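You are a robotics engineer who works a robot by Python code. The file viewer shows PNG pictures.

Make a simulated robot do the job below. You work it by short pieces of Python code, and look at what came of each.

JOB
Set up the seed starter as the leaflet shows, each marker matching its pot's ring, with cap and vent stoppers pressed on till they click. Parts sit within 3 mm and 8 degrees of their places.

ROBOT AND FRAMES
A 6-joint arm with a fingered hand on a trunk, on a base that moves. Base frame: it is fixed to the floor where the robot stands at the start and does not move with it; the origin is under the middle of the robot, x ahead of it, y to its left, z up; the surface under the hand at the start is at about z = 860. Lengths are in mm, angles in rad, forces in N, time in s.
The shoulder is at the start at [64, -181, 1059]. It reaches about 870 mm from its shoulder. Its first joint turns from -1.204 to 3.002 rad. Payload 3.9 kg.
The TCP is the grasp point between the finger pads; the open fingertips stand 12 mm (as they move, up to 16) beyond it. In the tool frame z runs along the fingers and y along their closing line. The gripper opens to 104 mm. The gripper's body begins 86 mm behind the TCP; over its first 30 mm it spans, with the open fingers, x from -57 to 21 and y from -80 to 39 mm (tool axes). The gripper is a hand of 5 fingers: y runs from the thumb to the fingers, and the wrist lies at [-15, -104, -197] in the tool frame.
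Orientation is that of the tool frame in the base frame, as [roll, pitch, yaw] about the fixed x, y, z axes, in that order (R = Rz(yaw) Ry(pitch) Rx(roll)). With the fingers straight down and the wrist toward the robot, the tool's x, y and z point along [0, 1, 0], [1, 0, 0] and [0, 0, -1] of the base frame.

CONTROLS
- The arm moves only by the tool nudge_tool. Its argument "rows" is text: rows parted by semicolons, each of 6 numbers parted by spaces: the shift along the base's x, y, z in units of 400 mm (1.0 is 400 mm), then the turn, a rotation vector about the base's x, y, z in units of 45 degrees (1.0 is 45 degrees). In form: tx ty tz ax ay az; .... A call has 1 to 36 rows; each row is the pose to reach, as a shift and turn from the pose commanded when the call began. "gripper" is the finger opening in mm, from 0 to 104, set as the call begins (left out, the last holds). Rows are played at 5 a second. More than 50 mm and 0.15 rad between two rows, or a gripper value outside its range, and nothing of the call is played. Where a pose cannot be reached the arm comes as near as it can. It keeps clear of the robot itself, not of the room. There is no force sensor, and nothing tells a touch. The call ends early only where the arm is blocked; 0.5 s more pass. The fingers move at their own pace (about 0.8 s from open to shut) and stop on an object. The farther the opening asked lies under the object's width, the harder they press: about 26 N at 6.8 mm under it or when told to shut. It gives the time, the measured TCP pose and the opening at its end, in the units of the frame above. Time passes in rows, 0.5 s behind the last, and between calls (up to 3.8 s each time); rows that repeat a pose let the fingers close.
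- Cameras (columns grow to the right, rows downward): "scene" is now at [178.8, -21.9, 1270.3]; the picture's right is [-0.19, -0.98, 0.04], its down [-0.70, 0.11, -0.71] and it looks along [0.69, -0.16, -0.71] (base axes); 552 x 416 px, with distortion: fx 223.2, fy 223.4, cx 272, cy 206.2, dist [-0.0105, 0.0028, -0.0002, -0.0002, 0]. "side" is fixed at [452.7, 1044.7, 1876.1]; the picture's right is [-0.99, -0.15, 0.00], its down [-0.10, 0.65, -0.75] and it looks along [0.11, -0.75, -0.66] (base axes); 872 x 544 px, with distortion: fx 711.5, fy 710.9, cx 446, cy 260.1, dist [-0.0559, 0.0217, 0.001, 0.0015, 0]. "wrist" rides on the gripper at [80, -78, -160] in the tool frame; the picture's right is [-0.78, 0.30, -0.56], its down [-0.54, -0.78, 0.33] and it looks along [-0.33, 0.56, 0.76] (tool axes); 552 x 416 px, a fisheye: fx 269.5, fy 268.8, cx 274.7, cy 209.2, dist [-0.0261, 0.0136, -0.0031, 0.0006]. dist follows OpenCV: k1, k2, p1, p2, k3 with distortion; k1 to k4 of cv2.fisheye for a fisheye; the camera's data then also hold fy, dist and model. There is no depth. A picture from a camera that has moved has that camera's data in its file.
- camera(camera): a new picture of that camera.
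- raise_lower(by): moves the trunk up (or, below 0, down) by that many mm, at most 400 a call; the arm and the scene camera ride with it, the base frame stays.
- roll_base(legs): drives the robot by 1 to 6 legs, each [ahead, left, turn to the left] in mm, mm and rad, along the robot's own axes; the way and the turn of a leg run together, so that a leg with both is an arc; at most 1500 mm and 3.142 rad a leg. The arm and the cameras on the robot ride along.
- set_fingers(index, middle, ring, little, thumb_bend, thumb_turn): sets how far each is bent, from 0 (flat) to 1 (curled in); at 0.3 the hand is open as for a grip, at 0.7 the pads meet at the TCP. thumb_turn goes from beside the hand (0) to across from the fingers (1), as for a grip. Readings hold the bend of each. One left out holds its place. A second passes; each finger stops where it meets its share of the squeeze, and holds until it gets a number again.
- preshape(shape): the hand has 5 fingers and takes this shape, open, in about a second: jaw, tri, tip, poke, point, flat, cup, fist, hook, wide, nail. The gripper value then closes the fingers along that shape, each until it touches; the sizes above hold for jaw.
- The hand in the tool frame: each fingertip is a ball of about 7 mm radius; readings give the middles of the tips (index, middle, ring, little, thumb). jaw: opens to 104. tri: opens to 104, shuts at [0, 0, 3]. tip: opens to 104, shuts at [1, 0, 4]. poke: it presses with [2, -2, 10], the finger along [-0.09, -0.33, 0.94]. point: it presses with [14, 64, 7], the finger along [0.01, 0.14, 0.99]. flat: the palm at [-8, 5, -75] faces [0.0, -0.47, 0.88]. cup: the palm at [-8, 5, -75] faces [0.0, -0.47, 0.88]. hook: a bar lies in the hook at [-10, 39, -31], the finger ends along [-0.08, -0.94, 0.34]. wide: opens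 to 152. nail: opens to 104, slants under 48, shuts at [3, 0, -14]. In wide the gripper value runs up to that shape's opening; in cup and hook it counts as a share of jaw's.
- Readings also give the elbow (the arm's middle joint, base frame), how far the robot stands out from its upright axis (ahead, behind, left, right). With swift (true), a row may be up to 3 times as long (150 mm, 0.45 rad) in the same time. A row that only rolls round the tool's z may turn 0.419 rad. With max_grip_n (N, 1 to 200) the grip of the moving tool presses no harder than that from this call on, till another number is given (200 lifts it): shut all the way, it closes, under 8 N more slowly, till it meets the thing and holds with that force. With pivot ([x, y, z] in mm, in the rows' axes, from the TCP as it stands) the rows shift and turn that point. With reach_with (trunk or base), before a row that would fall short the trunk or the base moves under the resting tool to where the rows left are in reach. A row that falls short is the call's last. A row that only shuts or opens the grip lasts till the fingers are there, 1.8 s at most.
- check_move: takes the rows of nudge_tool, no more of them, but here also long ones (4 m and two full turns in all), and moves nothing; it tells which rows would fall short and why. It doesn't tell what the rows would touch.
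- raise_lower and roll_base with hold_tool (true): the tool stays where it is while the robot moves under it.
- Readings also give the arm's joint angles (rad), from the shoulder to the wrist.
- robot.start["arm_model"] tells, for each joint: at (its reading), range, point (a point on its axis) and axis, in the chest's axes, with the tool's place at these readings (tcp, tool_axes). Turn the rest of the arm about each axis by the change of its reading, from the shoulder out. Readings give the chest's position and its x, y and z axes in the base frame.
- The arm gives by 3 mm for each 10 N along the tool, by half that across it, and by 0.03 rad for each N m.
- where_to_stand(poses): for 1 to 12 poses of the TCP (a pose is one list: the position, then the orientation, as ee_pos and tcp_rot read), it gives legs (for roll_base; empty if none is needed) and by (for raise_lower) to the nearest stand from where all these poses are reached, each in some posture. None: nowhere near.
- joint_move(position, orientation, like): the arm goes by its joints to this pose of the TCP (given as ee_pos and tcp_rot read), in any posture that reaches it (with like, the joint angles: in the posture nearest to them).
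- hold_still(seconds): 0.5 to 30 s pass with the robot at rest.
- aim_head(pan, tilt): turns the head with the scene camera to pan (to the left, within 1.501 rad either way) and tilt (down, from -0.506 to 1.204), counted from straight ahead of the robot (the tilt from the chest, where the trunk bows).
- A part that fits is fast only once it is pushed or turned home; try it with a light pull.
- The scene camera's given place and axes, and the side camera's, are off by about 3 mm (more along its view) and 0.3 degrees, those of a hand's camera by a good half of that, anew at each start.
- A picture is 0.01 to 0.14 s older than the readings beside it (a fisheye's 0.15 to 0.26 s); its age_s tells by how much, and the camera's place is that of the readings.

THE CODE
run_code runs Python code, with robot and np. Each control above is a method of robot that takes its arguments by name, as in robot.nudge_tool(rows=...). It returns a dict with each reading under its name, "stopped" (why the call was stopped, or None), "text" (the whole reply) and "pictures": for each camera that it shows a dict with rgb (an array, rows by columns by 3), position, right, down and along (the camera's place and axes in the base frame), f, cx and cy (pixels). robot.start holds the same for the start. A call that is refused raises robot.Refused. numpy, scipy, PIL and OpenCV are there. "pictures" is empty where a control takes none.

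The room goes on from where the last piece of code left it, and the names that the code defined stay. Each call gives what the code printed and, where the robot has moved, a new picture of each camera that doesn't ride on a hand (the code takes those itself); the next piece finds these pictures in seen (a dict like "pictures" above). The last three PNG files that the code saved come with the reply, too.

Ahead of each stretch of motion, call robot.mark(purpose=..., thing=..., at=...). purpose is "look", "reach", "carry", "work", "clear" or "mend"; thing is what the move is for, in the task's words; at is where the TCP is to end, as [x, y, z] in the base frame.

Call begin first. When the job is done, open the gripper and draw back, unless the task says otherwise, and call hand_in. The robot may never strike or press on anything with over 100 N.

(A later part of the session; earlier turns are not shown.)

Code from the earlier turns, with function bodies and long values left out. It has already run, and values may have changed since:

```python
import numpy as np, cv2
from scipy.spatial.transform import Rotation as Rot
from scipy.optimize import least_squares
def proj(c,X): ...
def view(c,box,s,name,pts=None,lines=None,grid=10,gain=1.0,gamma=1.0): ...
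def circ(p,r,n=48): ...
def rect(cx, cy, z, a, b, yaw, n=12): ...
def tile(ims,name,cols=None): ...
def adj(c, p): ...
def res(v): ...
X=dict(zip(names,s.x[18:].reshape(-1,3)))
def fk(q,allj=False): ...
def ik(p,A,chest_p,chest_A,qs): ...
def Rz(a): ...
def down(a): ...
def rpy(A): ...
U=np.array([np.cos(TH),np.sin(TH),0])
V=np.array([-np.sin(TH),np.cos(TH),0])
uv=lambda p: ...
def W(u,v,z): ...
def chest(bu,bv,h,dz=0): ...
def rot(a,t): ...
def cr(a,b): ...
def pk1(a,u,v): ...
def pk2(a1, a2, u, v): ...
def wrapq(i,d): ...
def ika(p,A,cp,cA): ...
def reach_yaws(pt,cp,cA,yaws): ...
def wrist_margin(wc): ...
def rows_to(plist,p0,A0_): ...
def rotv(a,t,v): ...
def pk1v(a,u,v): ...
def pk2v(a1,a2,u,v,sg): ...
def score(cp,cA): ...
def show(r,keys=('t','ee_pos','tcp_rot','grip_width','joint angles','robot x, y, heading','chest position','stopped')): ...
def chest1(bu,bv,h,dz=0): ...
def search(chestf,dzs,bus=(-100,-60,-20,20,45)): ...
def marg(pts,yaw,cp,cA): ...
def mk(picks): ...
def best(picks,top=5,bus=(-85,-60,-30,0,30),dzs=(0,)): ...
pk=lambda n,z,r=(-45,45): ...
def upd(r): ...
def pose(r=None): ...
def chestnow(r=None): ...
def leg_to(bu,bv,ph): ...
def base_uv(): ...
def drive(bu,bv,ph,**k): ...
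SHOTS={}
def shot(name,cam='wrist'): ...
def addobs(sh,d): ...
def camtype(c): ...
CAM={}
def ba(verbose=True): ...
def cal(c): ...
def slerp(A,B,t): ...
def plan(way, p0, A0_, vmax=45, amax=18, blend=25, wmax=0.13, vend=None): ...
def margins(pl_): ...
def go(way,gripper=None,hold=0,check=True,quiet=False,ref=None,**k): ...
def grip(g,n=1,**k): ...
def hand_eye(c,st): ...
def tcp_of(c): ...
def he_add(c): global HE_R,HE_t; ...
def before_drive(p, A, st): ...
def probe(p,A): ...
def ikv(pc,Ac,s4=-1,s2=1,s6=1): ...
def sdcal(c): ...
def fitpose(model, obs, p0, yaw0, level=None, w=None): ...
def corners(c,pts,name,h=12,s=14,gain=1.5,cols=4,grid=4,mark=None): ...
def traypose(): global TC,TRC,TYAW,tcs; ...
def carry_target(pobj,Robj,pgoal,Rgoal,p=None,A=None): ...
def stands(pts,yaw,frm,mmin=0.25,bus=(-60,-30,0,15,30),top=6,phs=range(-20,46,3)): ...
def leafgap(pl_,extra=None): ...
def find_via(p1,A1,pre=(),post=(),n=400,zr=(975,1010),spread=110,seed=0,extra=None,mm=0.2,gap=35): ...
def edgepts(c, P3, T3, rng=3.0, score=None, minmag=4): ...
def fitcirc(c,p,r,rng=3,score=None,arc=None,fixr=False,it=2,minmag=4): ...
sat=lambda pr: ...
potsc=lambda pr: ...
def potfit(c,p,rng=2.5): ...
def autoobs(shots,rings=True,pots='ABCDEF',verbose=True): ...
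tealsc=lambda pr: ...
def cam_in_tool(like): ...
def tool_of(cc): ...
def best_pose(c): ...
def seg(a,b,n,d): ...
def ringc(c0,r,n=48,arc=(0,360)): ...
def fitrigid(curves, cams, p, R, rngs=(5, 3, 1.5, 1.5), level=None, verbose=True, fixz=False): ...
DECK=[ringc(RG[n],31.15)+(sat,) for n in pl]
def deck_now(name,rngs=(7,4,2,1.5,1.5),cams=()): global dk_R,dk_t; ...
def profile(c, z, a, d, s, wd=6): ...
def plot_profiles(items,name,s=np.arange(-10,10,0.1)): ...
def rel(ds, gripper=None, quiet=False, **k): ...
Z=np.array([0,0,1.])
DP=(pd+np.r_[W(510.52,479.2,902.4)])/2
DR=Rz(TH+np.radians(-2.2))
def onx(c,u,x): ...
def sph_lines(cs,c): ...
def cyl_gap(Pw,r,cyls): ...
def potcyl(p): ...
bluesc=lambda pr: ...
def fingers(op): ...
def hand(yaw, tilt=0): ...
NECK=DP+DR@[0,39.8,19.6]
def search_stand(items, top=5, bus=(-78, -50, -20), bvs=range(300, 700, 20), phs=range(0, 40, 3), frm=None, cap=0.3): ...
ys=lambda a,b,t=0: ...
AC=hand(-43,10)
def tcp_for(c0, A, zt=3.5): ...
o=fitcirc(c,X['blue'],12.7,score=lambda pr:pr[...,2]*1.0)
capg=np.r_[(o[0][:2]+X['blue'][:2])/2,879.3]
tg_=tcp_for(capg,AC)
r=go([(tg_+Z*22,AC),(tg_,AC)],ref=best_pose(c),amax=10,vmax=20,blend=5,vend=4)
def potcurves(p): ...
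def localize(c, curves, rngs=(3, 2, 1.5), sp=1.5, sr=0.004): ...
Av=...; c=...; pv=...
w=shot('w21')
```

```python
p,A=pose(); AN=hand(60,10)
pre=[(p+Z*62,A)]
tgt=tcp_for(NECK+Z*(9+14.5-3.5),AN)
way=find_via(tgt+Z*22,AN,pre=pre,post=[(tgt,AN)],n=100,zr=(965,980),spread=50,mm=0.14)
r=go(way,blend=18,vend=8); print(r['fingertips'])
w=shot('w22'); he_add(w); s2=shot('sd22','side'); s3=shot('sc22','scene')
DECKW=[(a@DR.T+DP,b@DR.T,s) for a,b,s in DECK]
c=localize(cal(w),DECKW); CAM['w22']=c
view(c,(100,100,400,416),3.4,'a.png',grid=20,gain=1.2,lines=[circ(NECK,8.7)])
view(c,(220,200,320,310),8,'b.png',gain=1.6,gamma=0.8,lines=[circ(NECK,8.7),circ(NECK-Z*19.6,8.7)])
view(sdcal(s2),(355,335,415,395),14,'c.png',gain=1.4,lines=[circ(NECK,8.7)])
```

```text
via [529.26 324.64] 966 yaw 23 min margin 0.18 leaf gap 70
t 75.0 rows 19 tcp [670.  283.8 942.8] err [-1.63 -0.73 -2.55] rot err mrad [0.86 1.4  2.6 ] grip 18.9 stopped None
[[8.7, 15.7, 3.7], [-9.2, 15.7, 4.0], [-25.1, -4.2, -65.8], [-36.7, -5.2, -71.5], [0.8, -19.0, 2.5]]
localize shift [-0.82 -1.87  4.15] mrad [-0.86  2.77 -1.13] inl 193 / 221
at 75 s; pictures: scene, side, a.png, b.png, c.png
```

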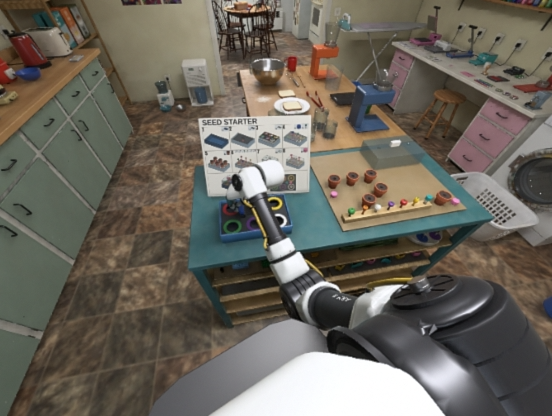

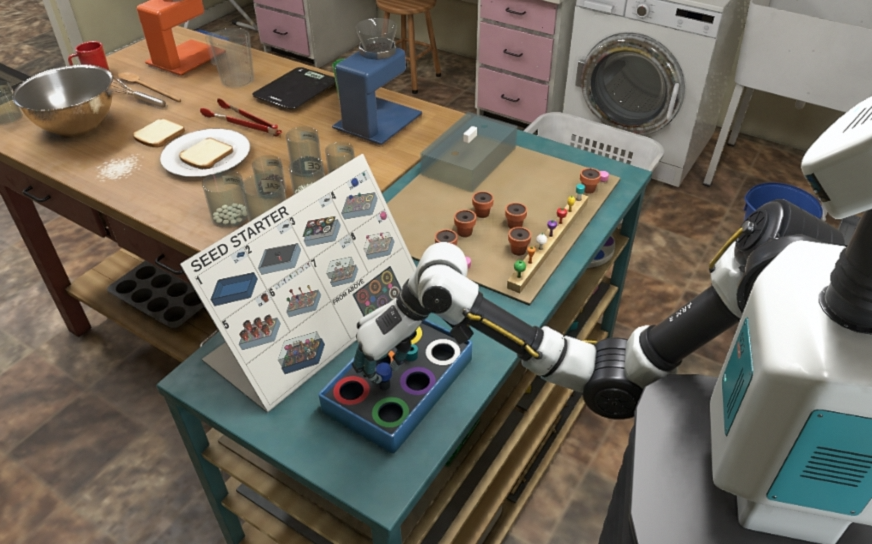

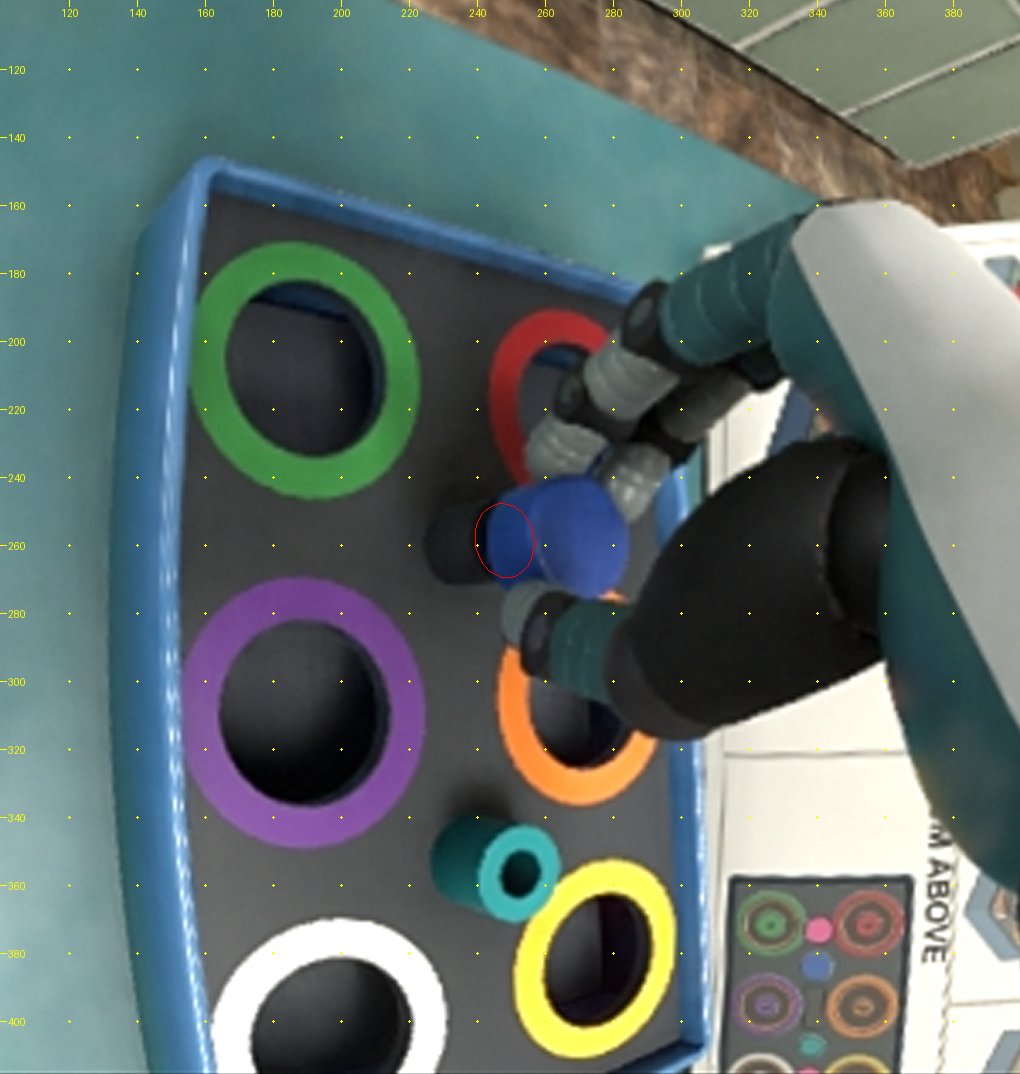

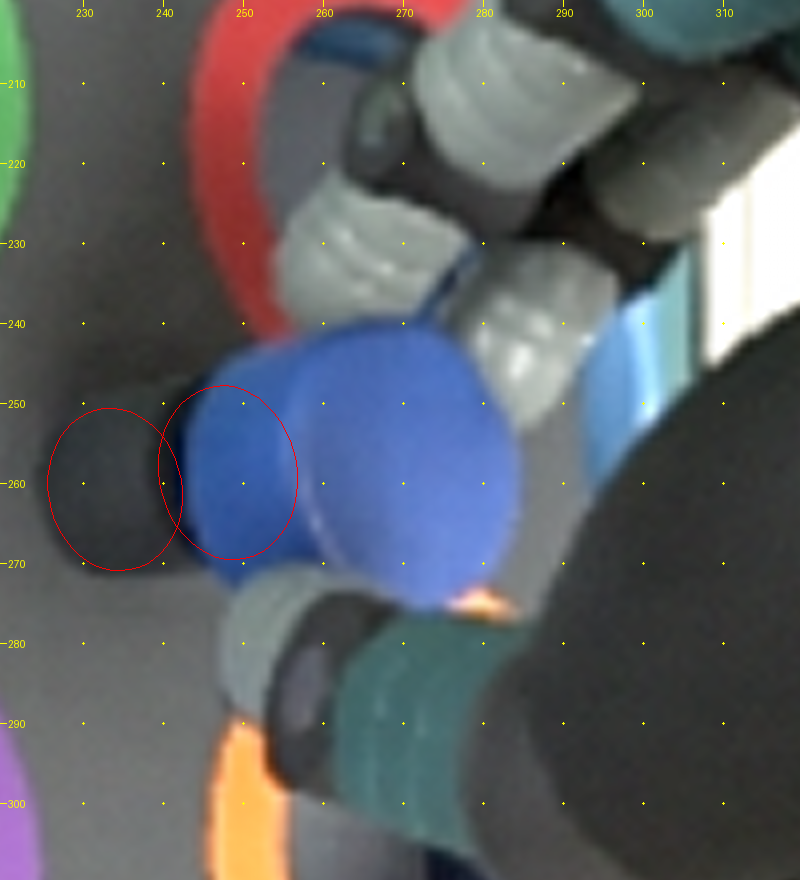

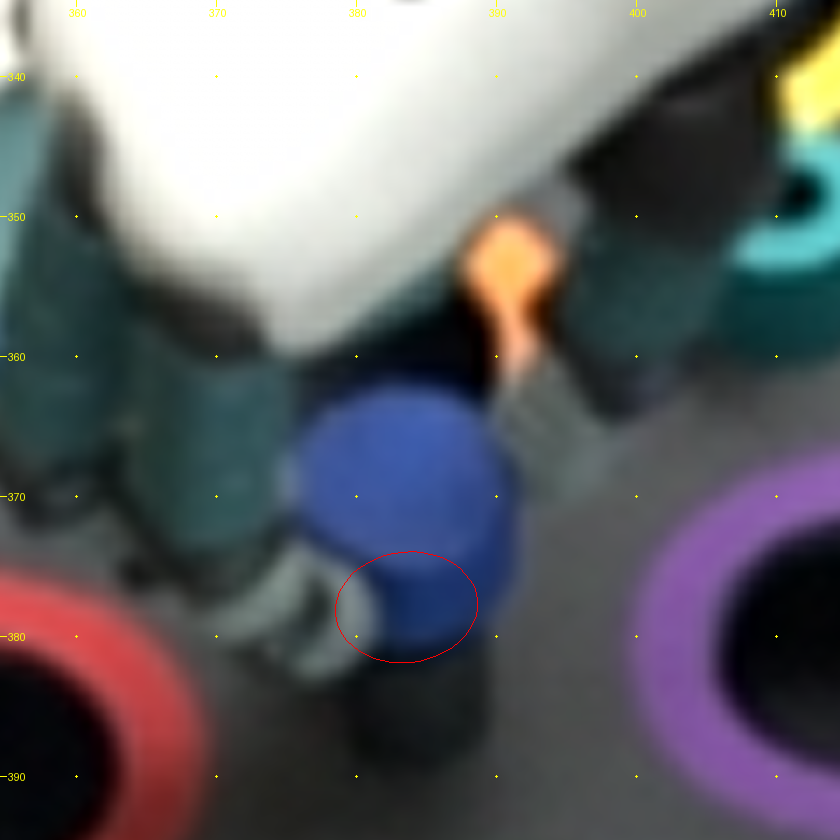

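```python
def cylcurves(c,p,R,r,h,sil,inner=None,n=30):
    # model origin: middle of the top face; returns curves seen from camera c
    d=R.T@(c['position']-p); a=np.degrees(np.arctan2(d[1],d[0])); e=np.degrees(np.arccos(min(1,r/max(np.hypot(d[0],d[1]),1e-6))))
    C=[ringc([0,0,0],r-.2,n,(a+e,a+360-e))+(sil,),ringc([0,0,0],r-.5,n,(a-e+8,a+e-8))+(inner,),ringc([0,0,-h],r-.2,n,(a-e,a+e))+(sil,)]
    for s_ in (1,-1):
        D=np.array([np.cos(np.radians(a+s_*e)),np.sin(np.radians(a+s_*e)),0]); C.append(seg(D*r+[0,0,-1],D*r+[0,0,-h+1],8,D)+(sil,))
    return C
def fitmulti(curvef,cams,p,R,rngs=(4,3,2,1.5,1.5),level=0,prior=None,verbose=True):
    p=np.array(p,float)
    for rng in rngs:
        data=[]
        for c in cams:
            for Pm,Dm,sc_ in curvef(c,p,R):
                e,ok,nn=edgepts(c,Pm@R.T+p,Dm@R.T,rng*(1 if c['model']=='fisheye' else .7)+.2,sc_,minmag=2.5)
                if ok.any(): data.append((c,Pm[ok],e[ok],nn[ok]))
        def f(v):
            R2=Rot.from_rotvec(R@np.r_[v[3:5],0]/50).as_matrix()@R
            o=[((proj(c,Pm@R2.T+p+v[:3])-e)*nn).sum(1) for c,Pm,e,nn in data]
            o.append(R2[:2,2]*level)
            if prior is not None: o.append(prior(p+v[:3],R2))
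            return np.concatenate(o)
        s=least_squares(f,np.zeros(5),loss='cauchy',f_scale=max(0.35,rng/4)); p=p+s.x[:3]; R=Rot.from_rotvec(R@np.r_[s.x[3:5],0]/50).as_matrix()@R
    if verbose: print('uv',uv(p),'z',round(p[2],1),'lean (u,v) deg',np.degrees(uv(R[:,2])),'inl',int((abs(s.fun)<0.6).sum()),'/',len(s.fun))
    return p,R
def draw(curvef,c,p,R): return [a@R.T+p for a,b,_ in curvef(c,p,R)]
blsc=lambda pr:pr[...,2]-0.5*(pr[...,0]+pr[...,1])
capf=lambda c,p,R:cylcurves(c,p,R,13.5,14.5,blsc)
c10=cal('w11'); fitmulti(capf,[c10,cal('w10'),cal('w19')],X['blue'],np.eye(3))
cr_=cal(SHOTS['w22']); cs=sdcal(s2)
p0=pose()[0]+Z*1
for cams in ([cr_],[cr_,cs],[CAM['w22']]):
    pc_,Rc_=fitmulti(capf,cams,tool_of(cams[0])[0]+Z*1,np.eye(3)); pv,Av=tool_of(cams[0]); print('  in tool',Av.T@(pc_-pv))
    if len(cams)==2: keep=(pc_,Rc_)
print('neck',uv(NECK),NECK[2])
pc_,Rc_=keep
tile([view(cr_,(230,225,295,290),9,None,gain=1.5,lines=draw(capf,cr_,pc_,Rc_)),view(cs,(365,355,402,392),15.8,None,gain=1.5,lines=draw(capf,cs,pc_,Rc_)+[circ(NECK-Z*19.6,8.7)])],'a.png')
```

```text
uv [551.54  20.71] z 883.9 lean (u,v) deg [-0.45  0.75] inl 217 / 306
uv [506.98 519.96] z 947.5 lean (u,v) deg [-1.69  4.86] inl 73 / 90
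  in tool [ 2.04 -2.31 -4.86]
uv [509.07 519.98] z 945.1 lean (u,v) deg [-3.98  3.83] inl 90 / 170
  in tool [ 0.69 -1.24 -2.15]
uv [507.4  517.71] z 952.0 lean (u,v) deg [-1.87  4.95] inl 73 / 90
  in tool [ 2.   -2.28 -4.81]
neck [511.74 519.47] 921.849496230399
at 75 s; pictures: a.png
```

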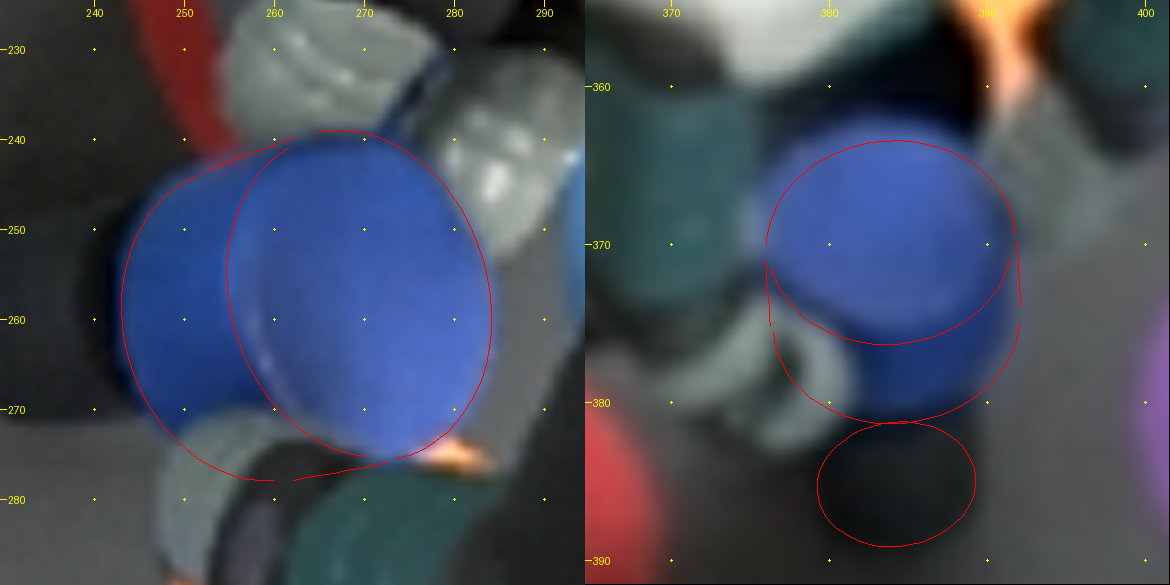

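```python
c=CAM['w22']
pc_,Rc_=fitmulti(capf,[c,cs],tool_of(c)[0]+Z*1,np.eye(3)); pv,Av=tool_of(c); print('  in tool',Av.T@(pc_-pv),pv,pose()[0])
print('cap bottom centre',uv(pc_-Rc_[:,2]*14.5),(pc_-Rc_[:,2]*14.5)[2],'neck',uv(NECK))
cs18=sdcal(SHOTS['sd18']); c18=localize(cal(SHOTS['w18']),DECKW); CAM['w18']=c18
tile([view(c,(220,225,295,290),9,None,gain=1.8,lines=draw(capf,c,pc_,Rc_)+[circ(NECK,8.7),circ(NECK-Z*19.6,8.7)]),view(cs,(365,355,402,392),15.8,None,gain=1.8,lines=draw(capf,cs,pc_,Rc_)+[circ(NECK-Z*19.6,8.7)]),
 view(c18,(190,175,235,215),14,None,gain=2,lines=[circ(NECK,8.7),circ(NECK,5.7),circ(NECK-Z*19.6,8.7)]),view(cs18,(365,360,402,397),15.8,None,gain=2,lines=[circ(NECK,8.7),circ(NECK,5.7),circ(NECK-Z*19.6,8.7)])],'a.png',2)
```

```text
uv [512.12 518.25] z 945.5 lean (u,v) deg [-1.97  2.66] inl 104 / 168
  in tool [-0.63  0.53  2.23] [670.42 283.3  947.6 ] [670.  283.8 942.8]
cap bottom centre [512.62 517.57] 931.0395228343024 neck [511.74 519.47]
localize shift [-0.11  0.26  0.6 ] mrad [-0.64  1.05  0.54] inl 250 / 271
at 75 s; pictures: a.png
```

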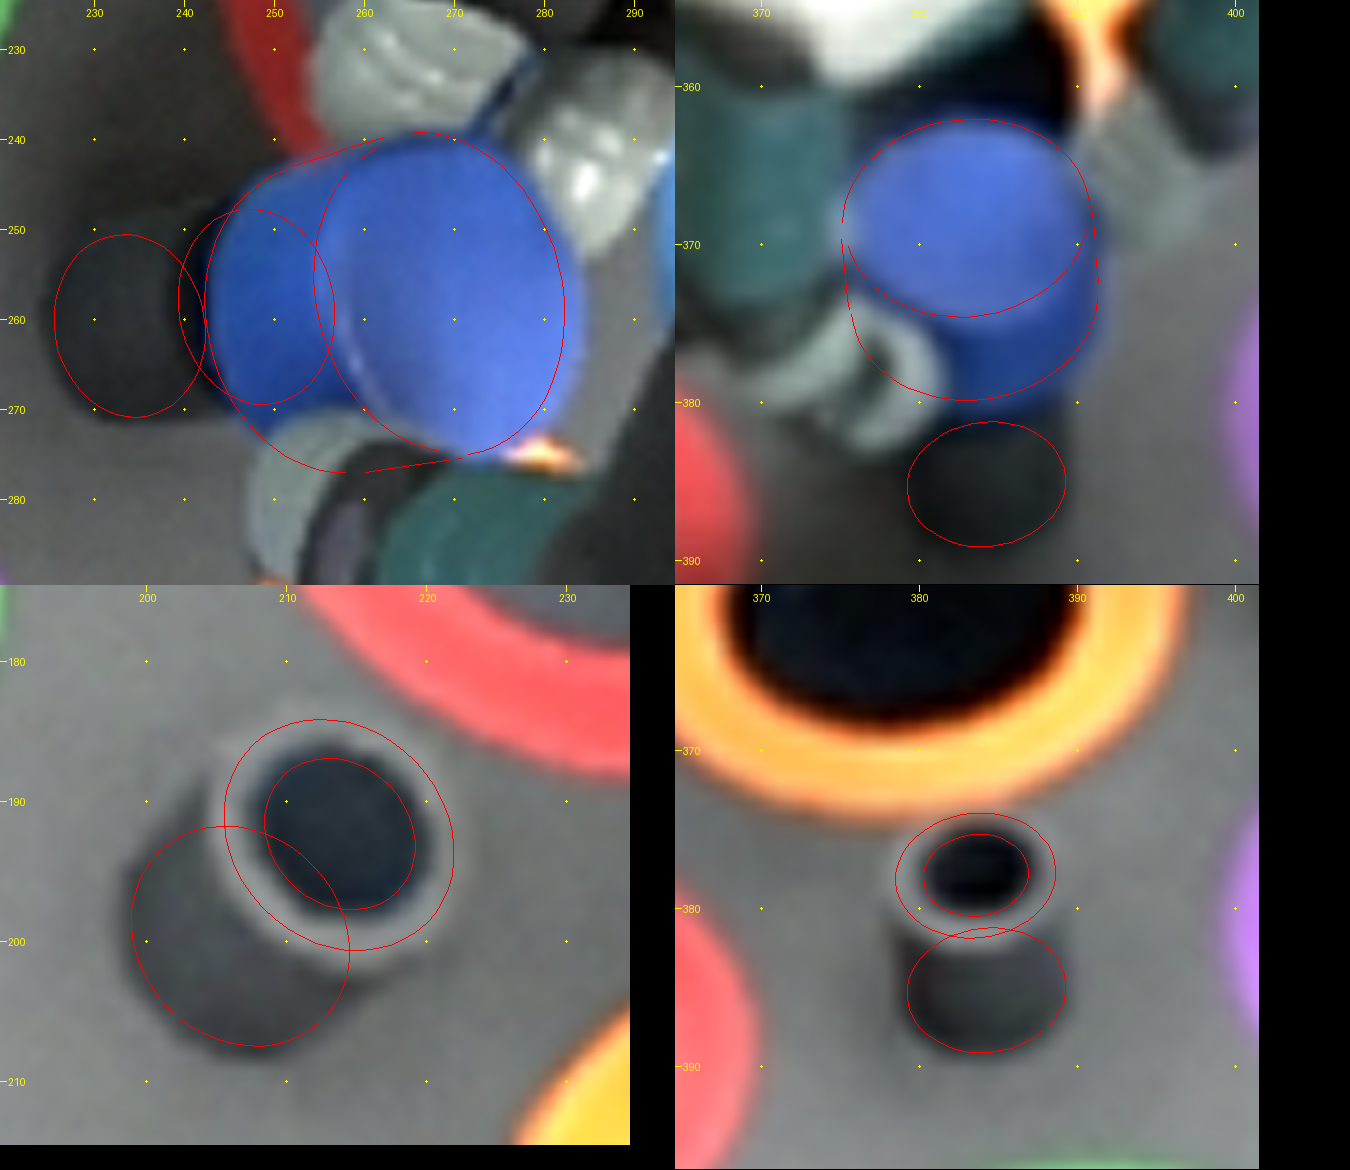

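```python
POTW=sum([potcurves(X['pot'+n]) for n in 'ABCE'],[])
c21=localize(cal(SHOTS['w21']),POTW); pv,Av=tool_of(c21); print(pv,SHOTS['w21']['state']['ee_pos'])
for rr in (13.5,13.8,14.1):
    f_=lambda c,p,R:cylcurves(c,p,R,rr,14.3,blsc)
    print(rr)
    for cc in (c21,cal('w20'),cal('w11'),CAM['w22']):
        pv,Av=tool_of(cc); q,Rq=fitmulti(f_,[cc],X['blue'] if cc is not CAM['w22'] else pv+Z,np.eye(3)); print('      in tool',Av.T@(q-pv))
```

```text
localize shift [ 1.05 -1.64 -0.23] mrad [-3.84  1.   -0.42] inl 409 / 445
[ 519.36 -192.94  883.29] [520.4, -192.1, 883.0]
13.5
uv [552.69  23.98] z 887.3 lean (u,v) deg [1.35 0.21] inl 77 / 92
      in tool [ 1.15 -3.07 -4.25]
uv [552.81  24.  ] z 886.8 lean (u,v) deg [ 1.59 -0.71] inl 85 / 97
      in tool [ 1.66 -2.   -2.23]
uv [554.29  18.63] z 888.3 lean (u,v) deg [-2.09  1.5 ] inl 88 / 103
      in tool [196.92 -19.94   1.76]
uv [506.9  517.69] z 952.5 lean (u,v) deg [-1.53  5.25] inl 73 / 90
      in tool [ 2.32 -2.55 -5.39]
13.8
uv [552.32  21.8 ] z 884.8 lean (u,v) deg [ 0.87 -0.05] inl 74 / 92
      in tool [-0.23 -1.86 -1.54]
uv [552.55  21.73] z 884.3 lean (u,v) deg [ 1.76 -1.22] inl 84 / 96
      in tool [ 0.29 -0.64  0.56]
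uv [552.46  20.09] z 885.4 lean (u,v) deg [-1.94  1.99] inl 87 / 102
      in tool [198.97 -18.82   4.67]
uv [509.08 517.97] z 950.1 lean (u,v) deg [-1.05  5.66] inl 72 / 90
      in tool [ 1.01 -1.22 -2.73]
14.1
uv [551.91  19.69] z 882.4 lean (u,v) deg [ 0.23 -0.07] inl 71 / 92
      in tool [-1.62 -0.73  1.16]
uv [552.29  19.34] z 881.6 lean (u,v) deg [ 1.88 -1.54] inl 82 / 95
      in tool [-1.13  0.81  3.53]
uv [550.69  21.41] z 882.7 lean (u,v) deg [-2.05  2.43] inl 82 / 102
      in tool [200.94 -17.84   7.39]
uv [511.22 518.23] z 947.7 lean (u,v) deg [-0.59  5.97] inl 72 / 91
      in tool [-0.27  0.07 -0.1 ]
at 75 s; pictures: none, as the robot has not moved
```

```python
capf=lambda c,p,R:cylcurves(c,p,R,13.9,14.3,blsc)
def lean2R(lu,lv):
    z=U*np.tan(np.radians(lu))+V*np.tan(np.radians(lv))+Z; z/=np.linalg.norm(z); ax=np.cross(Z,z); n=np.linalg.norm(ax)
    return Rot.from_rotvec(ax/max(n,1e-9)*np.arcsin(n)).as_matrix()
def upright(R):
    z=R[:,2]; ax=np.cross(z,Z); n=np.linalg.norm(ax); return Rot.from_rotvec(ax/max(n,1e-9)*np.arcsin(n)).as_matrix()@R
pc_=W(510.4,518.6,945); Rc_=lean2R(-1.2,4.8)
pt,At=carry_target(pc_,Rc_,NECK+Z*17.3,np.eye(3))
r=go([(pt,At)],amax=4,hold=2)
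def look(n):
    w=shot('w%d'%n); he_add(w); return w, sdcal(shot('sd%d'%n,'side'))
w,cs=look(23); c=localize(cal(w),DECKW); CAM['w23']=c; pv,Av=tool_of(c); print(pv-pose()[0])
for cams in ([c],[c,cs]):
    pc_,Rc_=fitmulti(capf,cams,pv+Z*1.5,np.eye(3)); print('  in tool',Av.T@(pc_-pv),'bottom - neck',uv(pc_-Rc_[:,2]*14.3-NECK),(pc_-Rc_[:,2]*14.3-NECK)[2])
tile([view(c,(220,225,295,290),9,None,gain=1.8,lines=draw(capf,c,pc_,Rc_)+[circ(NECK,10),circ(NECK-Z*19.6,10)]),view(cs,(365,357,402,394),15.8,None,gain=1.8,lines=draw(capf,cs,pc_,Rc_)+[circ(NECK-Z*19.6,10)])],'a.png',2)
```

```text
t 77.0 rows 7 tcp [673.1 285.3 937.1] err [1.5  1.02 0.14] rot err mrad [-1.13 -5.3   0.34] grip 18.8 stopped None
localize shift [-0.8  -0.57 -0.88] mrad [-0.03  5.49  0.79] inl 182 / 211
[-0.89 -1.65  0.78]
uv [510.91 517.86] z 940.5 lean (u,v) deg [ 2.87 -3.06] inl 60 / 86
  in tool [ 0.33 -1.86 -2.79] bottom - neck [-1.55 -0.85] 4.364467478206393
uv [512.7  519.17] z 937.8 lean (u,v) deg [-1.88 -0.17] inl 133 / 170
  in tool [-0.24 -0.02  0.09] bottom - neck [ 1.43 -0.27] 1.6708190547636832
at 77 s; pictures: scene, side, a.png
```

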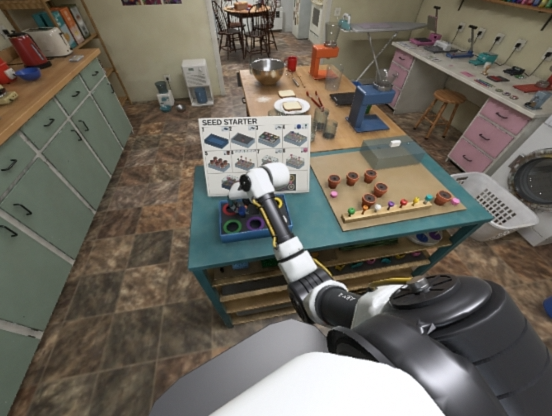

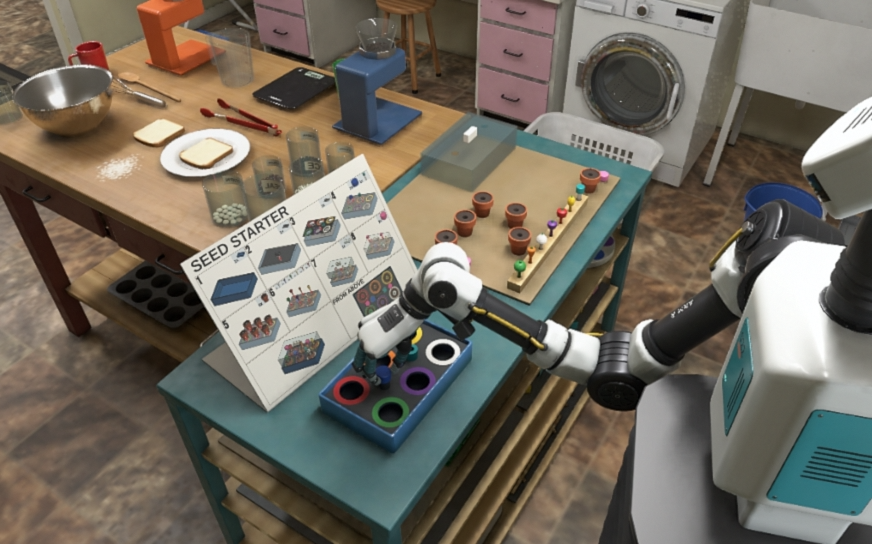

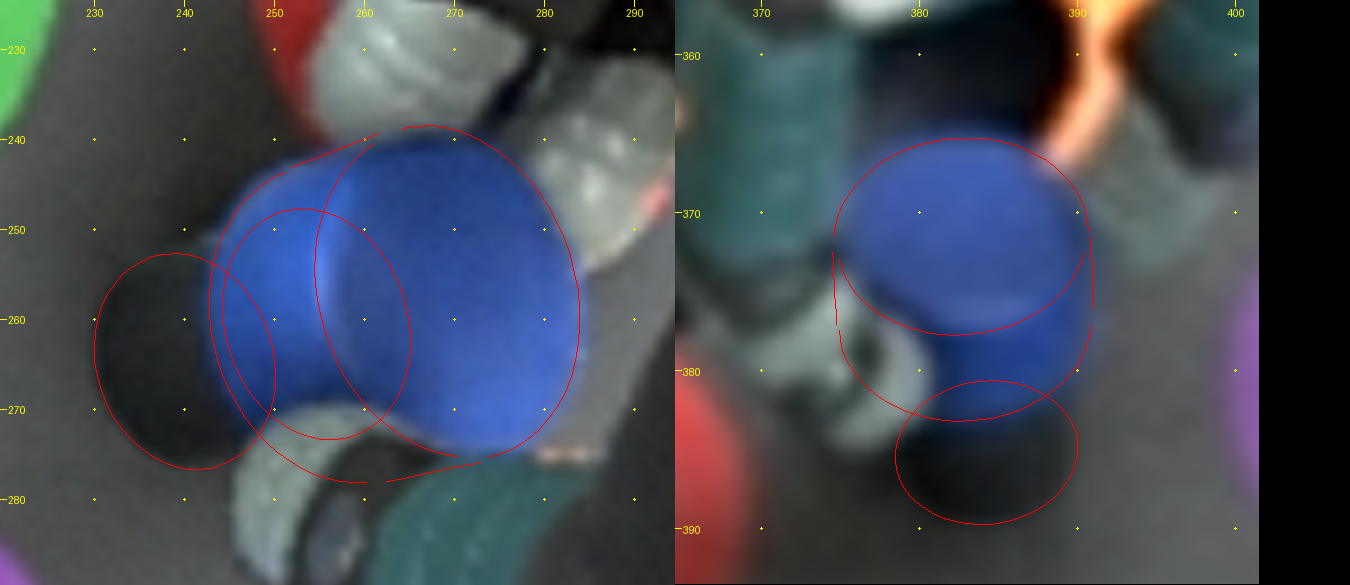

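```python
robot.mark(purpose='work',thing='blue cap',at=[float(v) for v in NECK+Z*1])
sft=U*-0.6+V*0.5
r=rel([sft-Z*1,sft-Z*3,sft-Z*5,sft-Z*7,sft-Z*7]); print(r['fingertips'])
def capcheck(n):
    w,cs=look(n); c=localize(cal(w),DECKW); CAM['w%d'%n]=c; pv,Av=tool_of(c); print('vision tool',uv(pv),pv[2],'reading z',pose()[0][2])
    pc_,Rc_=fitmulti(capf,[c,cs],pv+Z*1,np.eye(3)); print('  in tool',Av.T@(pc_-pv),'bottom - neck',uv(pc_-Rc_[:,2]*14.3-NECK),(pc_-Rc_[:,2]*14.3-NECK)[2])
    tile([view(c,(220,225,295,290),9,None,gain=1.8,lines=draw(capf,c,pc_,Rc_)+[circ(NECK-Z*19.6,10)]),view(cs,(365,357,402,394),15.8,None,gain=1.8,lines=draw(capf,cs,pc_,Rc_)+[circ(NECK-Z*19.6,10)])],'a.png',2)
    return pc_,Rc_
pc_,Rc_=capcheck(24)
```

```text
t 78.1 moved uv [-0.85 -1.87] dz -3.2 z 933.9 grip 20.1 None
[[9.0, 14.4, 4.3], [-9.7, 15.9, 2.5], [-25.1, -4.2, -65.8], [-36.7, -5.2, -71.5], [-1.3, -19.1, 2.9]]
localize shift [-0.72  0.37  1.9 ] mrad [-0.1   2.27 -1.46] inl 182 / 212
vision tool [511.69 519.5 ] 936.1707998586108 reading z 933.9
uv [514.28 518.88] z 936.5 lean (u,v) deg [ 3.88 -3.46] inl 122 / 162
  in tool [-2.57  0.79  0.06] bottom - neck [1.57 0.27] 0.38821049883347314
at 78 s; pictures: scene, side, a.png
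```

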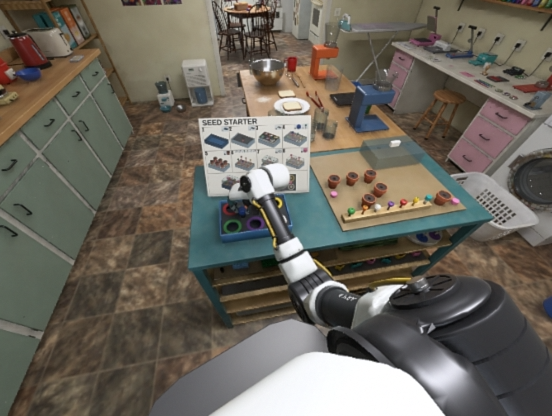

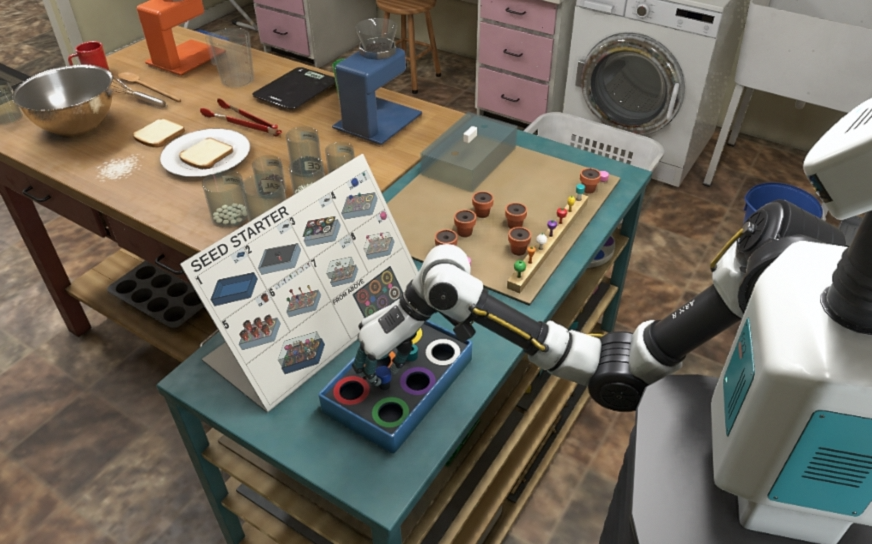

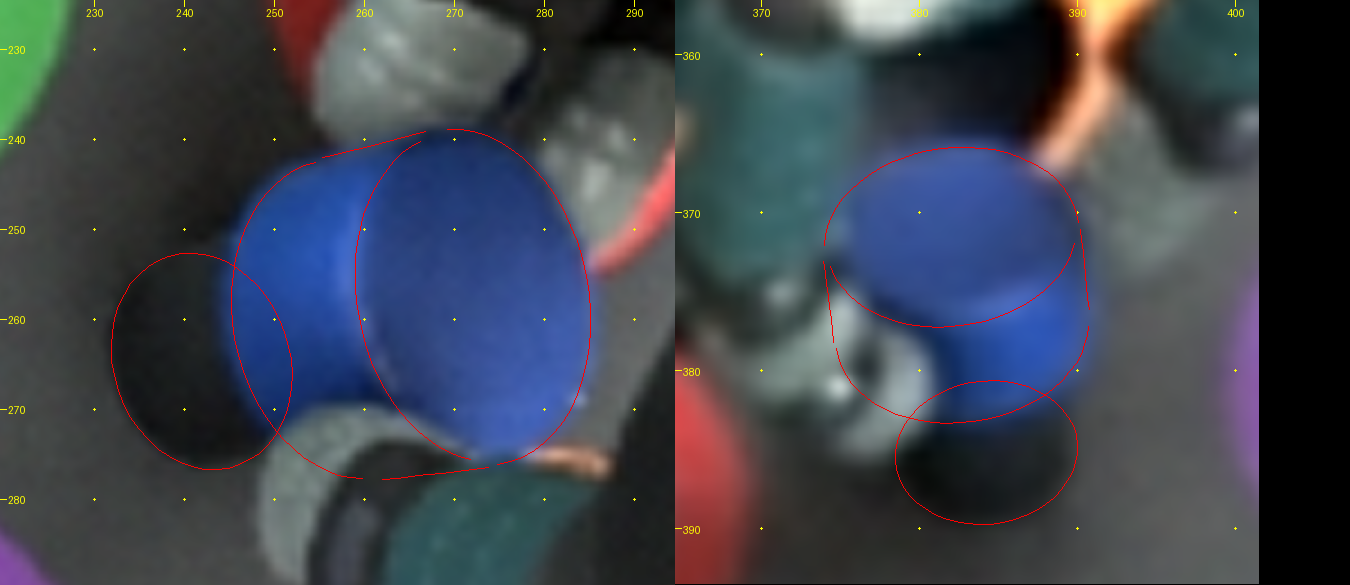

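```python
sft=U*-1.3+V*0.9
r=rel([Z*4.5,Z*5.5+sft,Z*5.5+sft,Z*3+sft,Z*1+sft,-Z*1+sft,-Z*1+sft]); print(r['fingertips'])
pc_,Rc_=capcheck(25)
```

```text
t 79.9 moved uv [-0.74  0.99] dz -0.6 z 933.3 grip 20.6 None
[[9.0, 14.4, 4.3], [-8.8, 17.1, 2.4], [-25.1, -4.2, -65.8], [-36.7, -5.2, -71.5], [-1.8, -18.6, 1.8]]
localize shift [-0.45 -0.77 -0.24] mrad [ 0.26  5.12 -0.91] inl 180 / 211
vision tool [511.14 519.94] 934.9880968670378 reading z 933.3
uv [512.8  519.12] z 936.4 lean (u,v) deg [-1.21 -3.26] inl 128 / 159
  in tool [-2.01  0.22 -1.11] bottom - neck [1.36 0.46] 0.22983514562270102
at 80 s; pictures: scene, side, a.png
```

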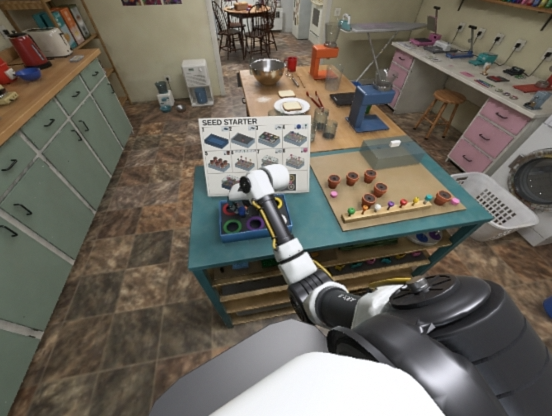

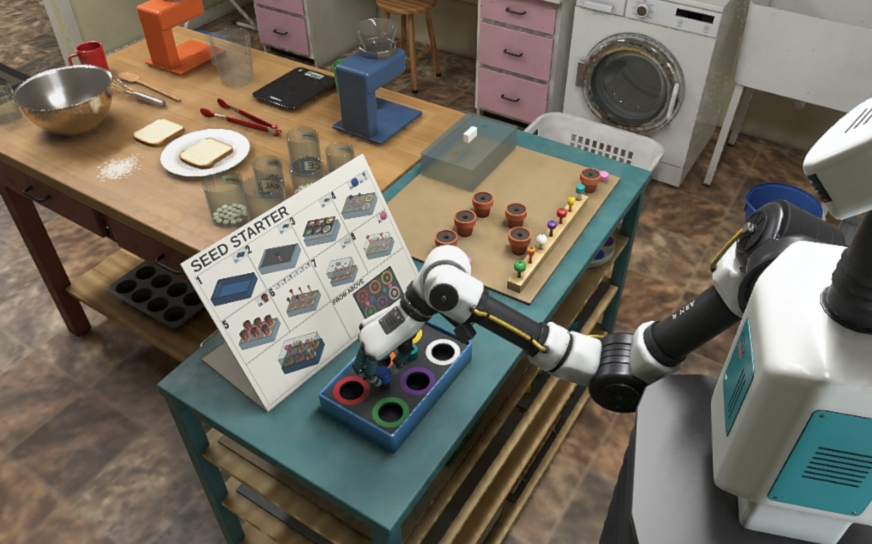

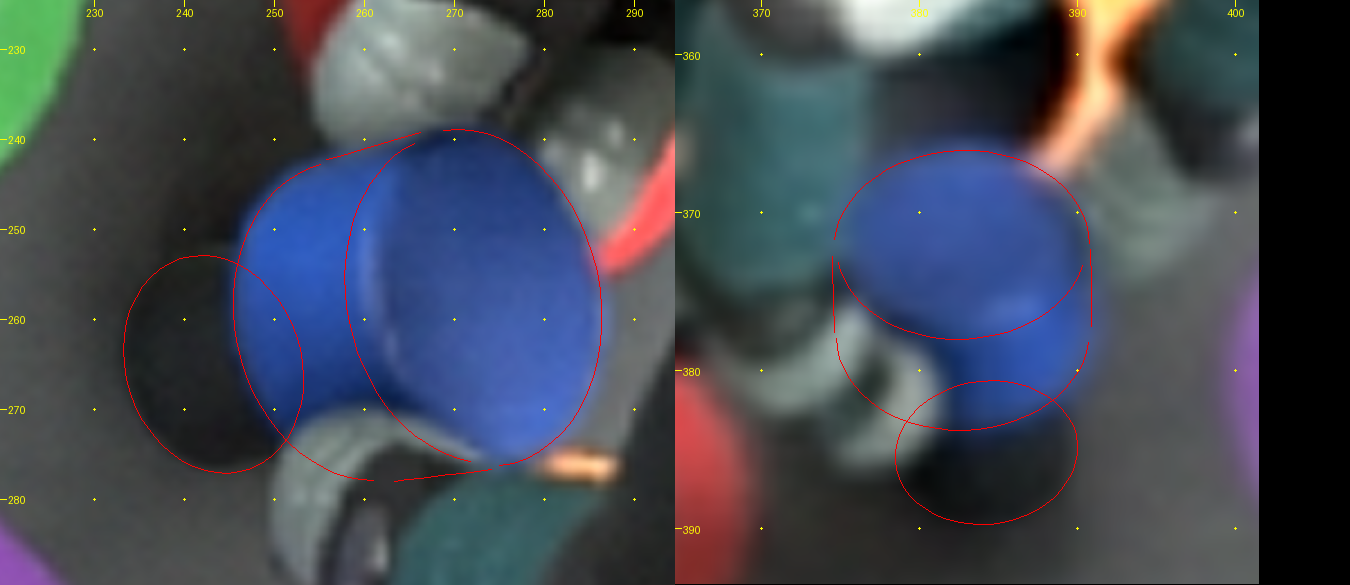

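```python
c=CAM['w25']; cs=sdcal(SHOTS['sd25'])
for l0 in [(8,-5),(12,0)]:
    q,Rq=fitmulti(capf,[c,cs],pc_+U*1.5,lean2R(*l0),rngs=(2,2,1.5,1.5)); print('bottom - neck',uv(q-Rq[:,2]*14.3-NECK),(q-Rq[:,2]*14.3-NECK)[2])
tile([view(c,(225,225,295,290),9,None,gain=1.8,gamma=.8,grid=0),view(cs,(365,357,402,394),15.8,None,gain=1.8,gamma=.8,grid=0),view(c,(225,225,295,290),9,None,gain=1.8,lines=draw(capf,c,q,Rq)+[circ(NECK,10)]),view(cs,(365,357,402,394),15.8,None,gain=1.8,lines=draw(capf,cs,q,Rq)+[circ(NECK,10)])],'a.png',2)
print(uv(c['position']-NECK))
```

```text
uv [514.26 519.1 ] z 936.1 lean (u,v) deg [ 5.52 -3.63] inl 117 / 158
bottom - neck [1.14 0.53] 0.06115362102752897
uv [514.27 519.09] z 936.1 lean (u,v) deg [ 5.5  -3.66] inl 117 / 157
bottom - neck [1.15 0.53] 0.0639902485335142
[-130.47  -27.57]
at 80 s; pictures: a.png
```

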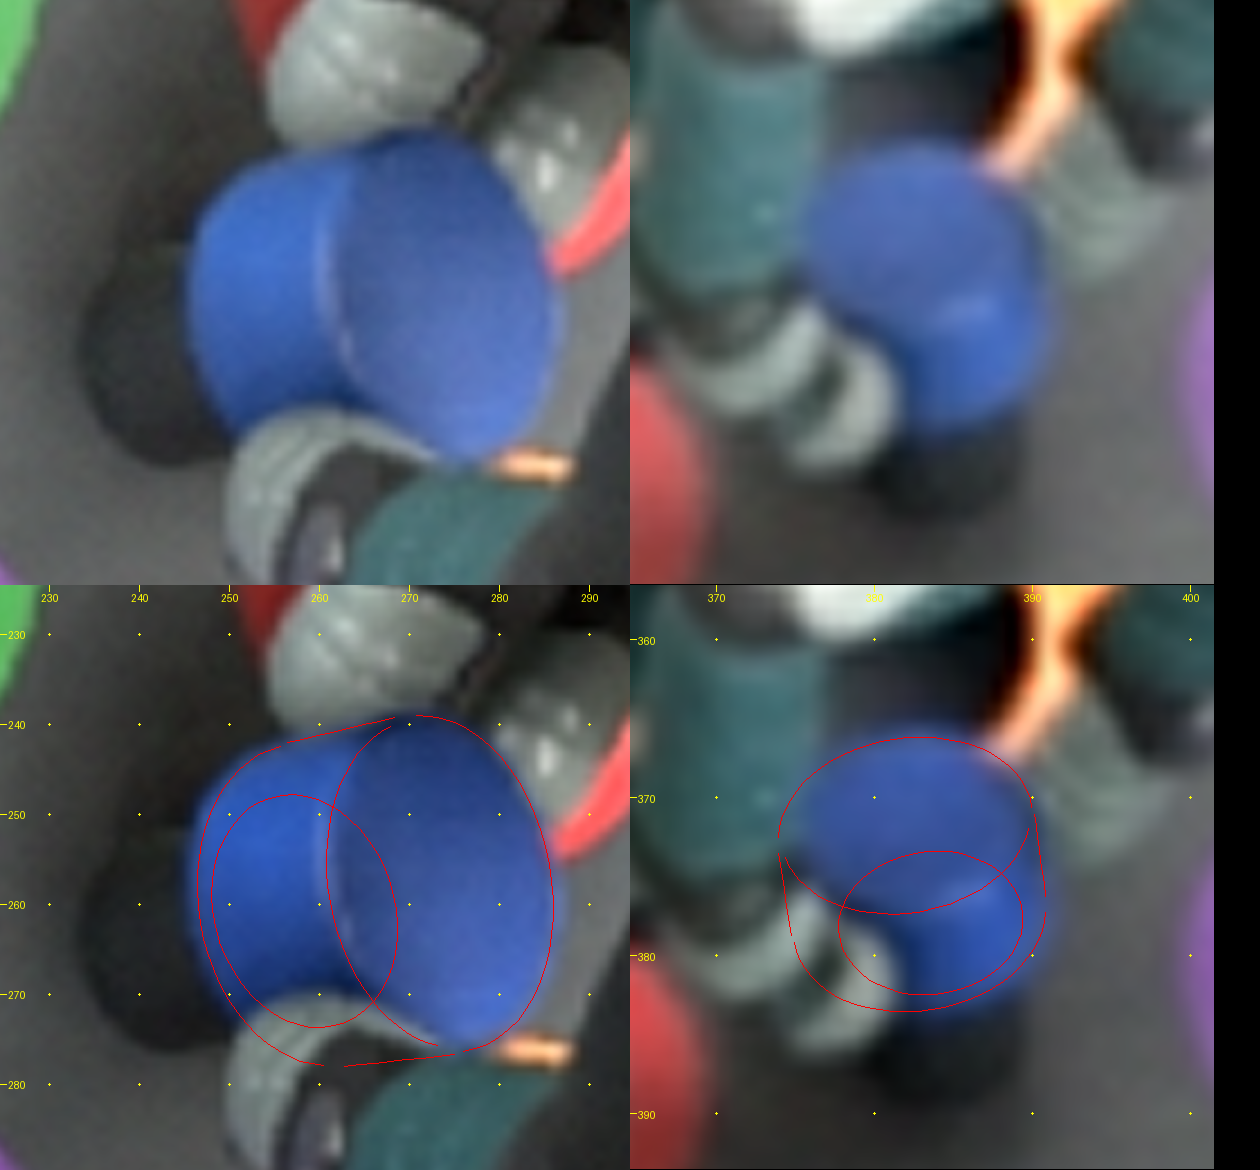

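```python
s1=U*-1.5+V*0.2; s2_=U*-3.0+V*0.4
r=rel([Z*3,Z*3+s1,Z*3+s2_,Z*3+s2_,Z*1+s2_,-Z*1+s2_,-Z*1+s2_]); print(r['fingertips'])
pc_,Rc_=capcheck(26)
```

```text
t 81.4 moved uv [-2.08 -0.21] dz -4.6 z 928.7 grip 20.0 None
[[9.0, 14.4, 4.3], [-9.3, 16.0, 2.5], [-25.1, -4.2, -65.8], [-36.7, -5.2, -71.5], [1.1, -18.7, 2.5]]
localize shift [-1.13 -0.12  1.06] mrad [1.03 4.49 0.43] inl 174 / 203
vision tool [509.02 520.13] 931.4562377176131 reading z 928.7
uv [509.55 519.63] z 931.6 lean (u,v) deg [-6.68  0.65] inl 145 / 181
  in tool [-0.72 -0.16 -0.02] bottom - neck [-0.52 -0.01] -4.499767135145703
at 81 s; pictures: scene, side, a.png
```

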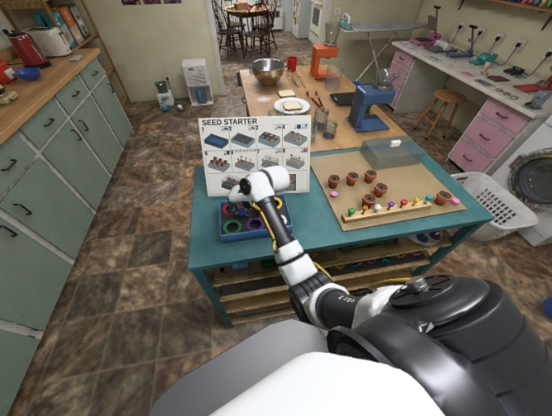

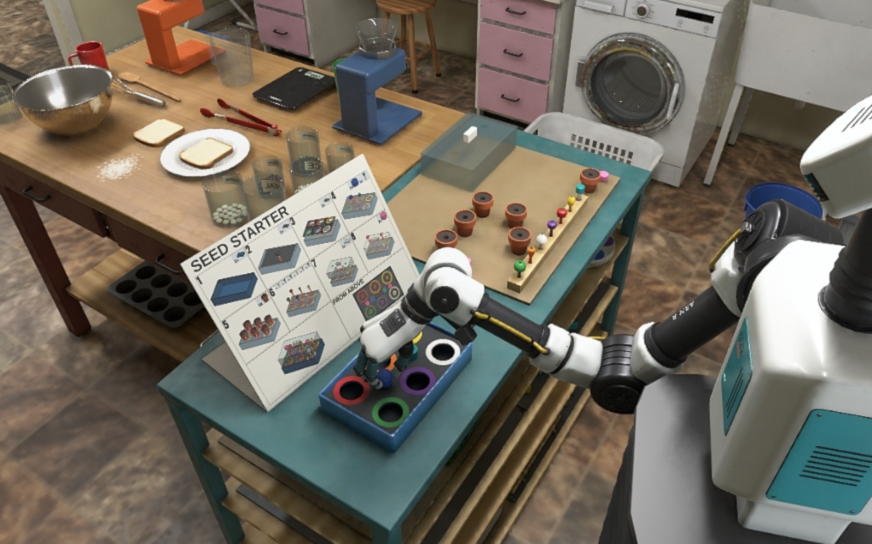

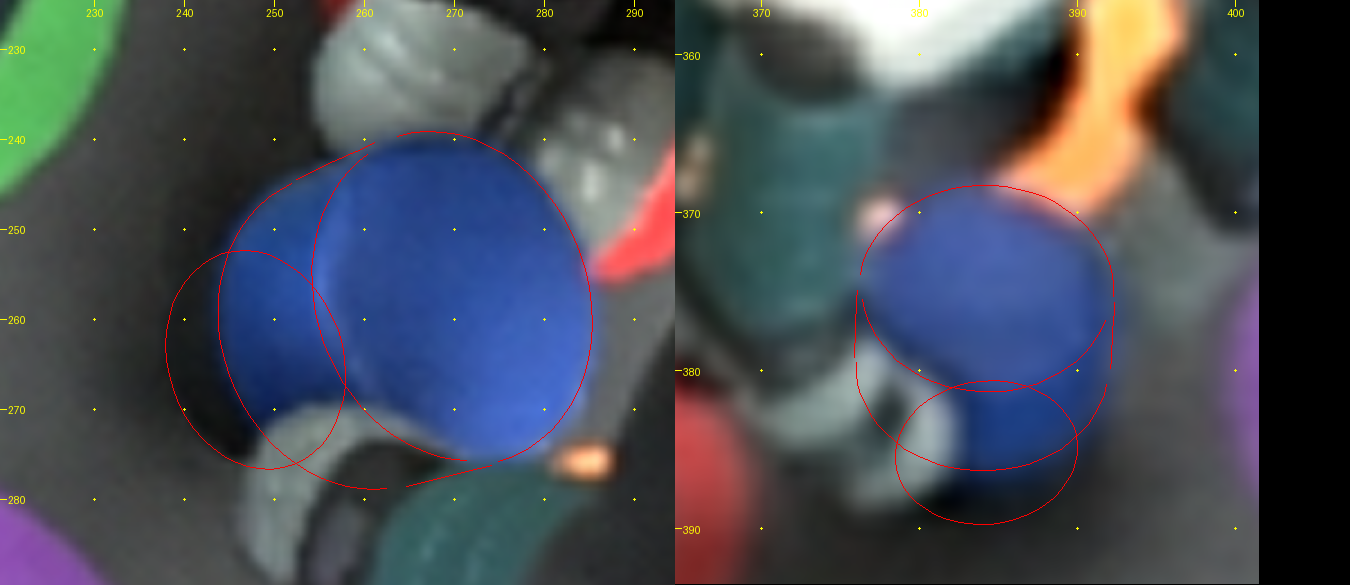

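```python
sft=U*1.6+V*-0.2
r=rel([sft-Z*2,sft-Z*5,sft-Z*8,sft-Z*11,sft-Z*13,sft-Z*13],max_grip_n=20); print(r['fingertips'])
pc_,Rc_=capcheck(27)
```

```text
t 82.9 moved uv [0.82 0.88] dz -5.6 z 923.1 grip 19.3 None
[[8.8, 14.2, 3.1], [-8.2, 15.1, 2.5], [-25.1, -4.2, -65.8], [-36.7, -5.2, -71.5], [-0.3, -19.2, 2.9]]
localize shift [-0.33  0.28  0.92] mrad [ 1.9   4.19 -0.42] inl 175 / 199
vision tool [510.68 520.4 ] 925.5952229722764 reading z 923.1
uv [511.29 519.72] z 928.4 lean (u,v) deg [-1.35  1.18] inl 142 / 171
  in tool [-1.22 -0.08 -2.64] bottom - neck [-0.12 -0.05] -7.7887966973063385
at 83 s; pictures: scene, side, a.png
```

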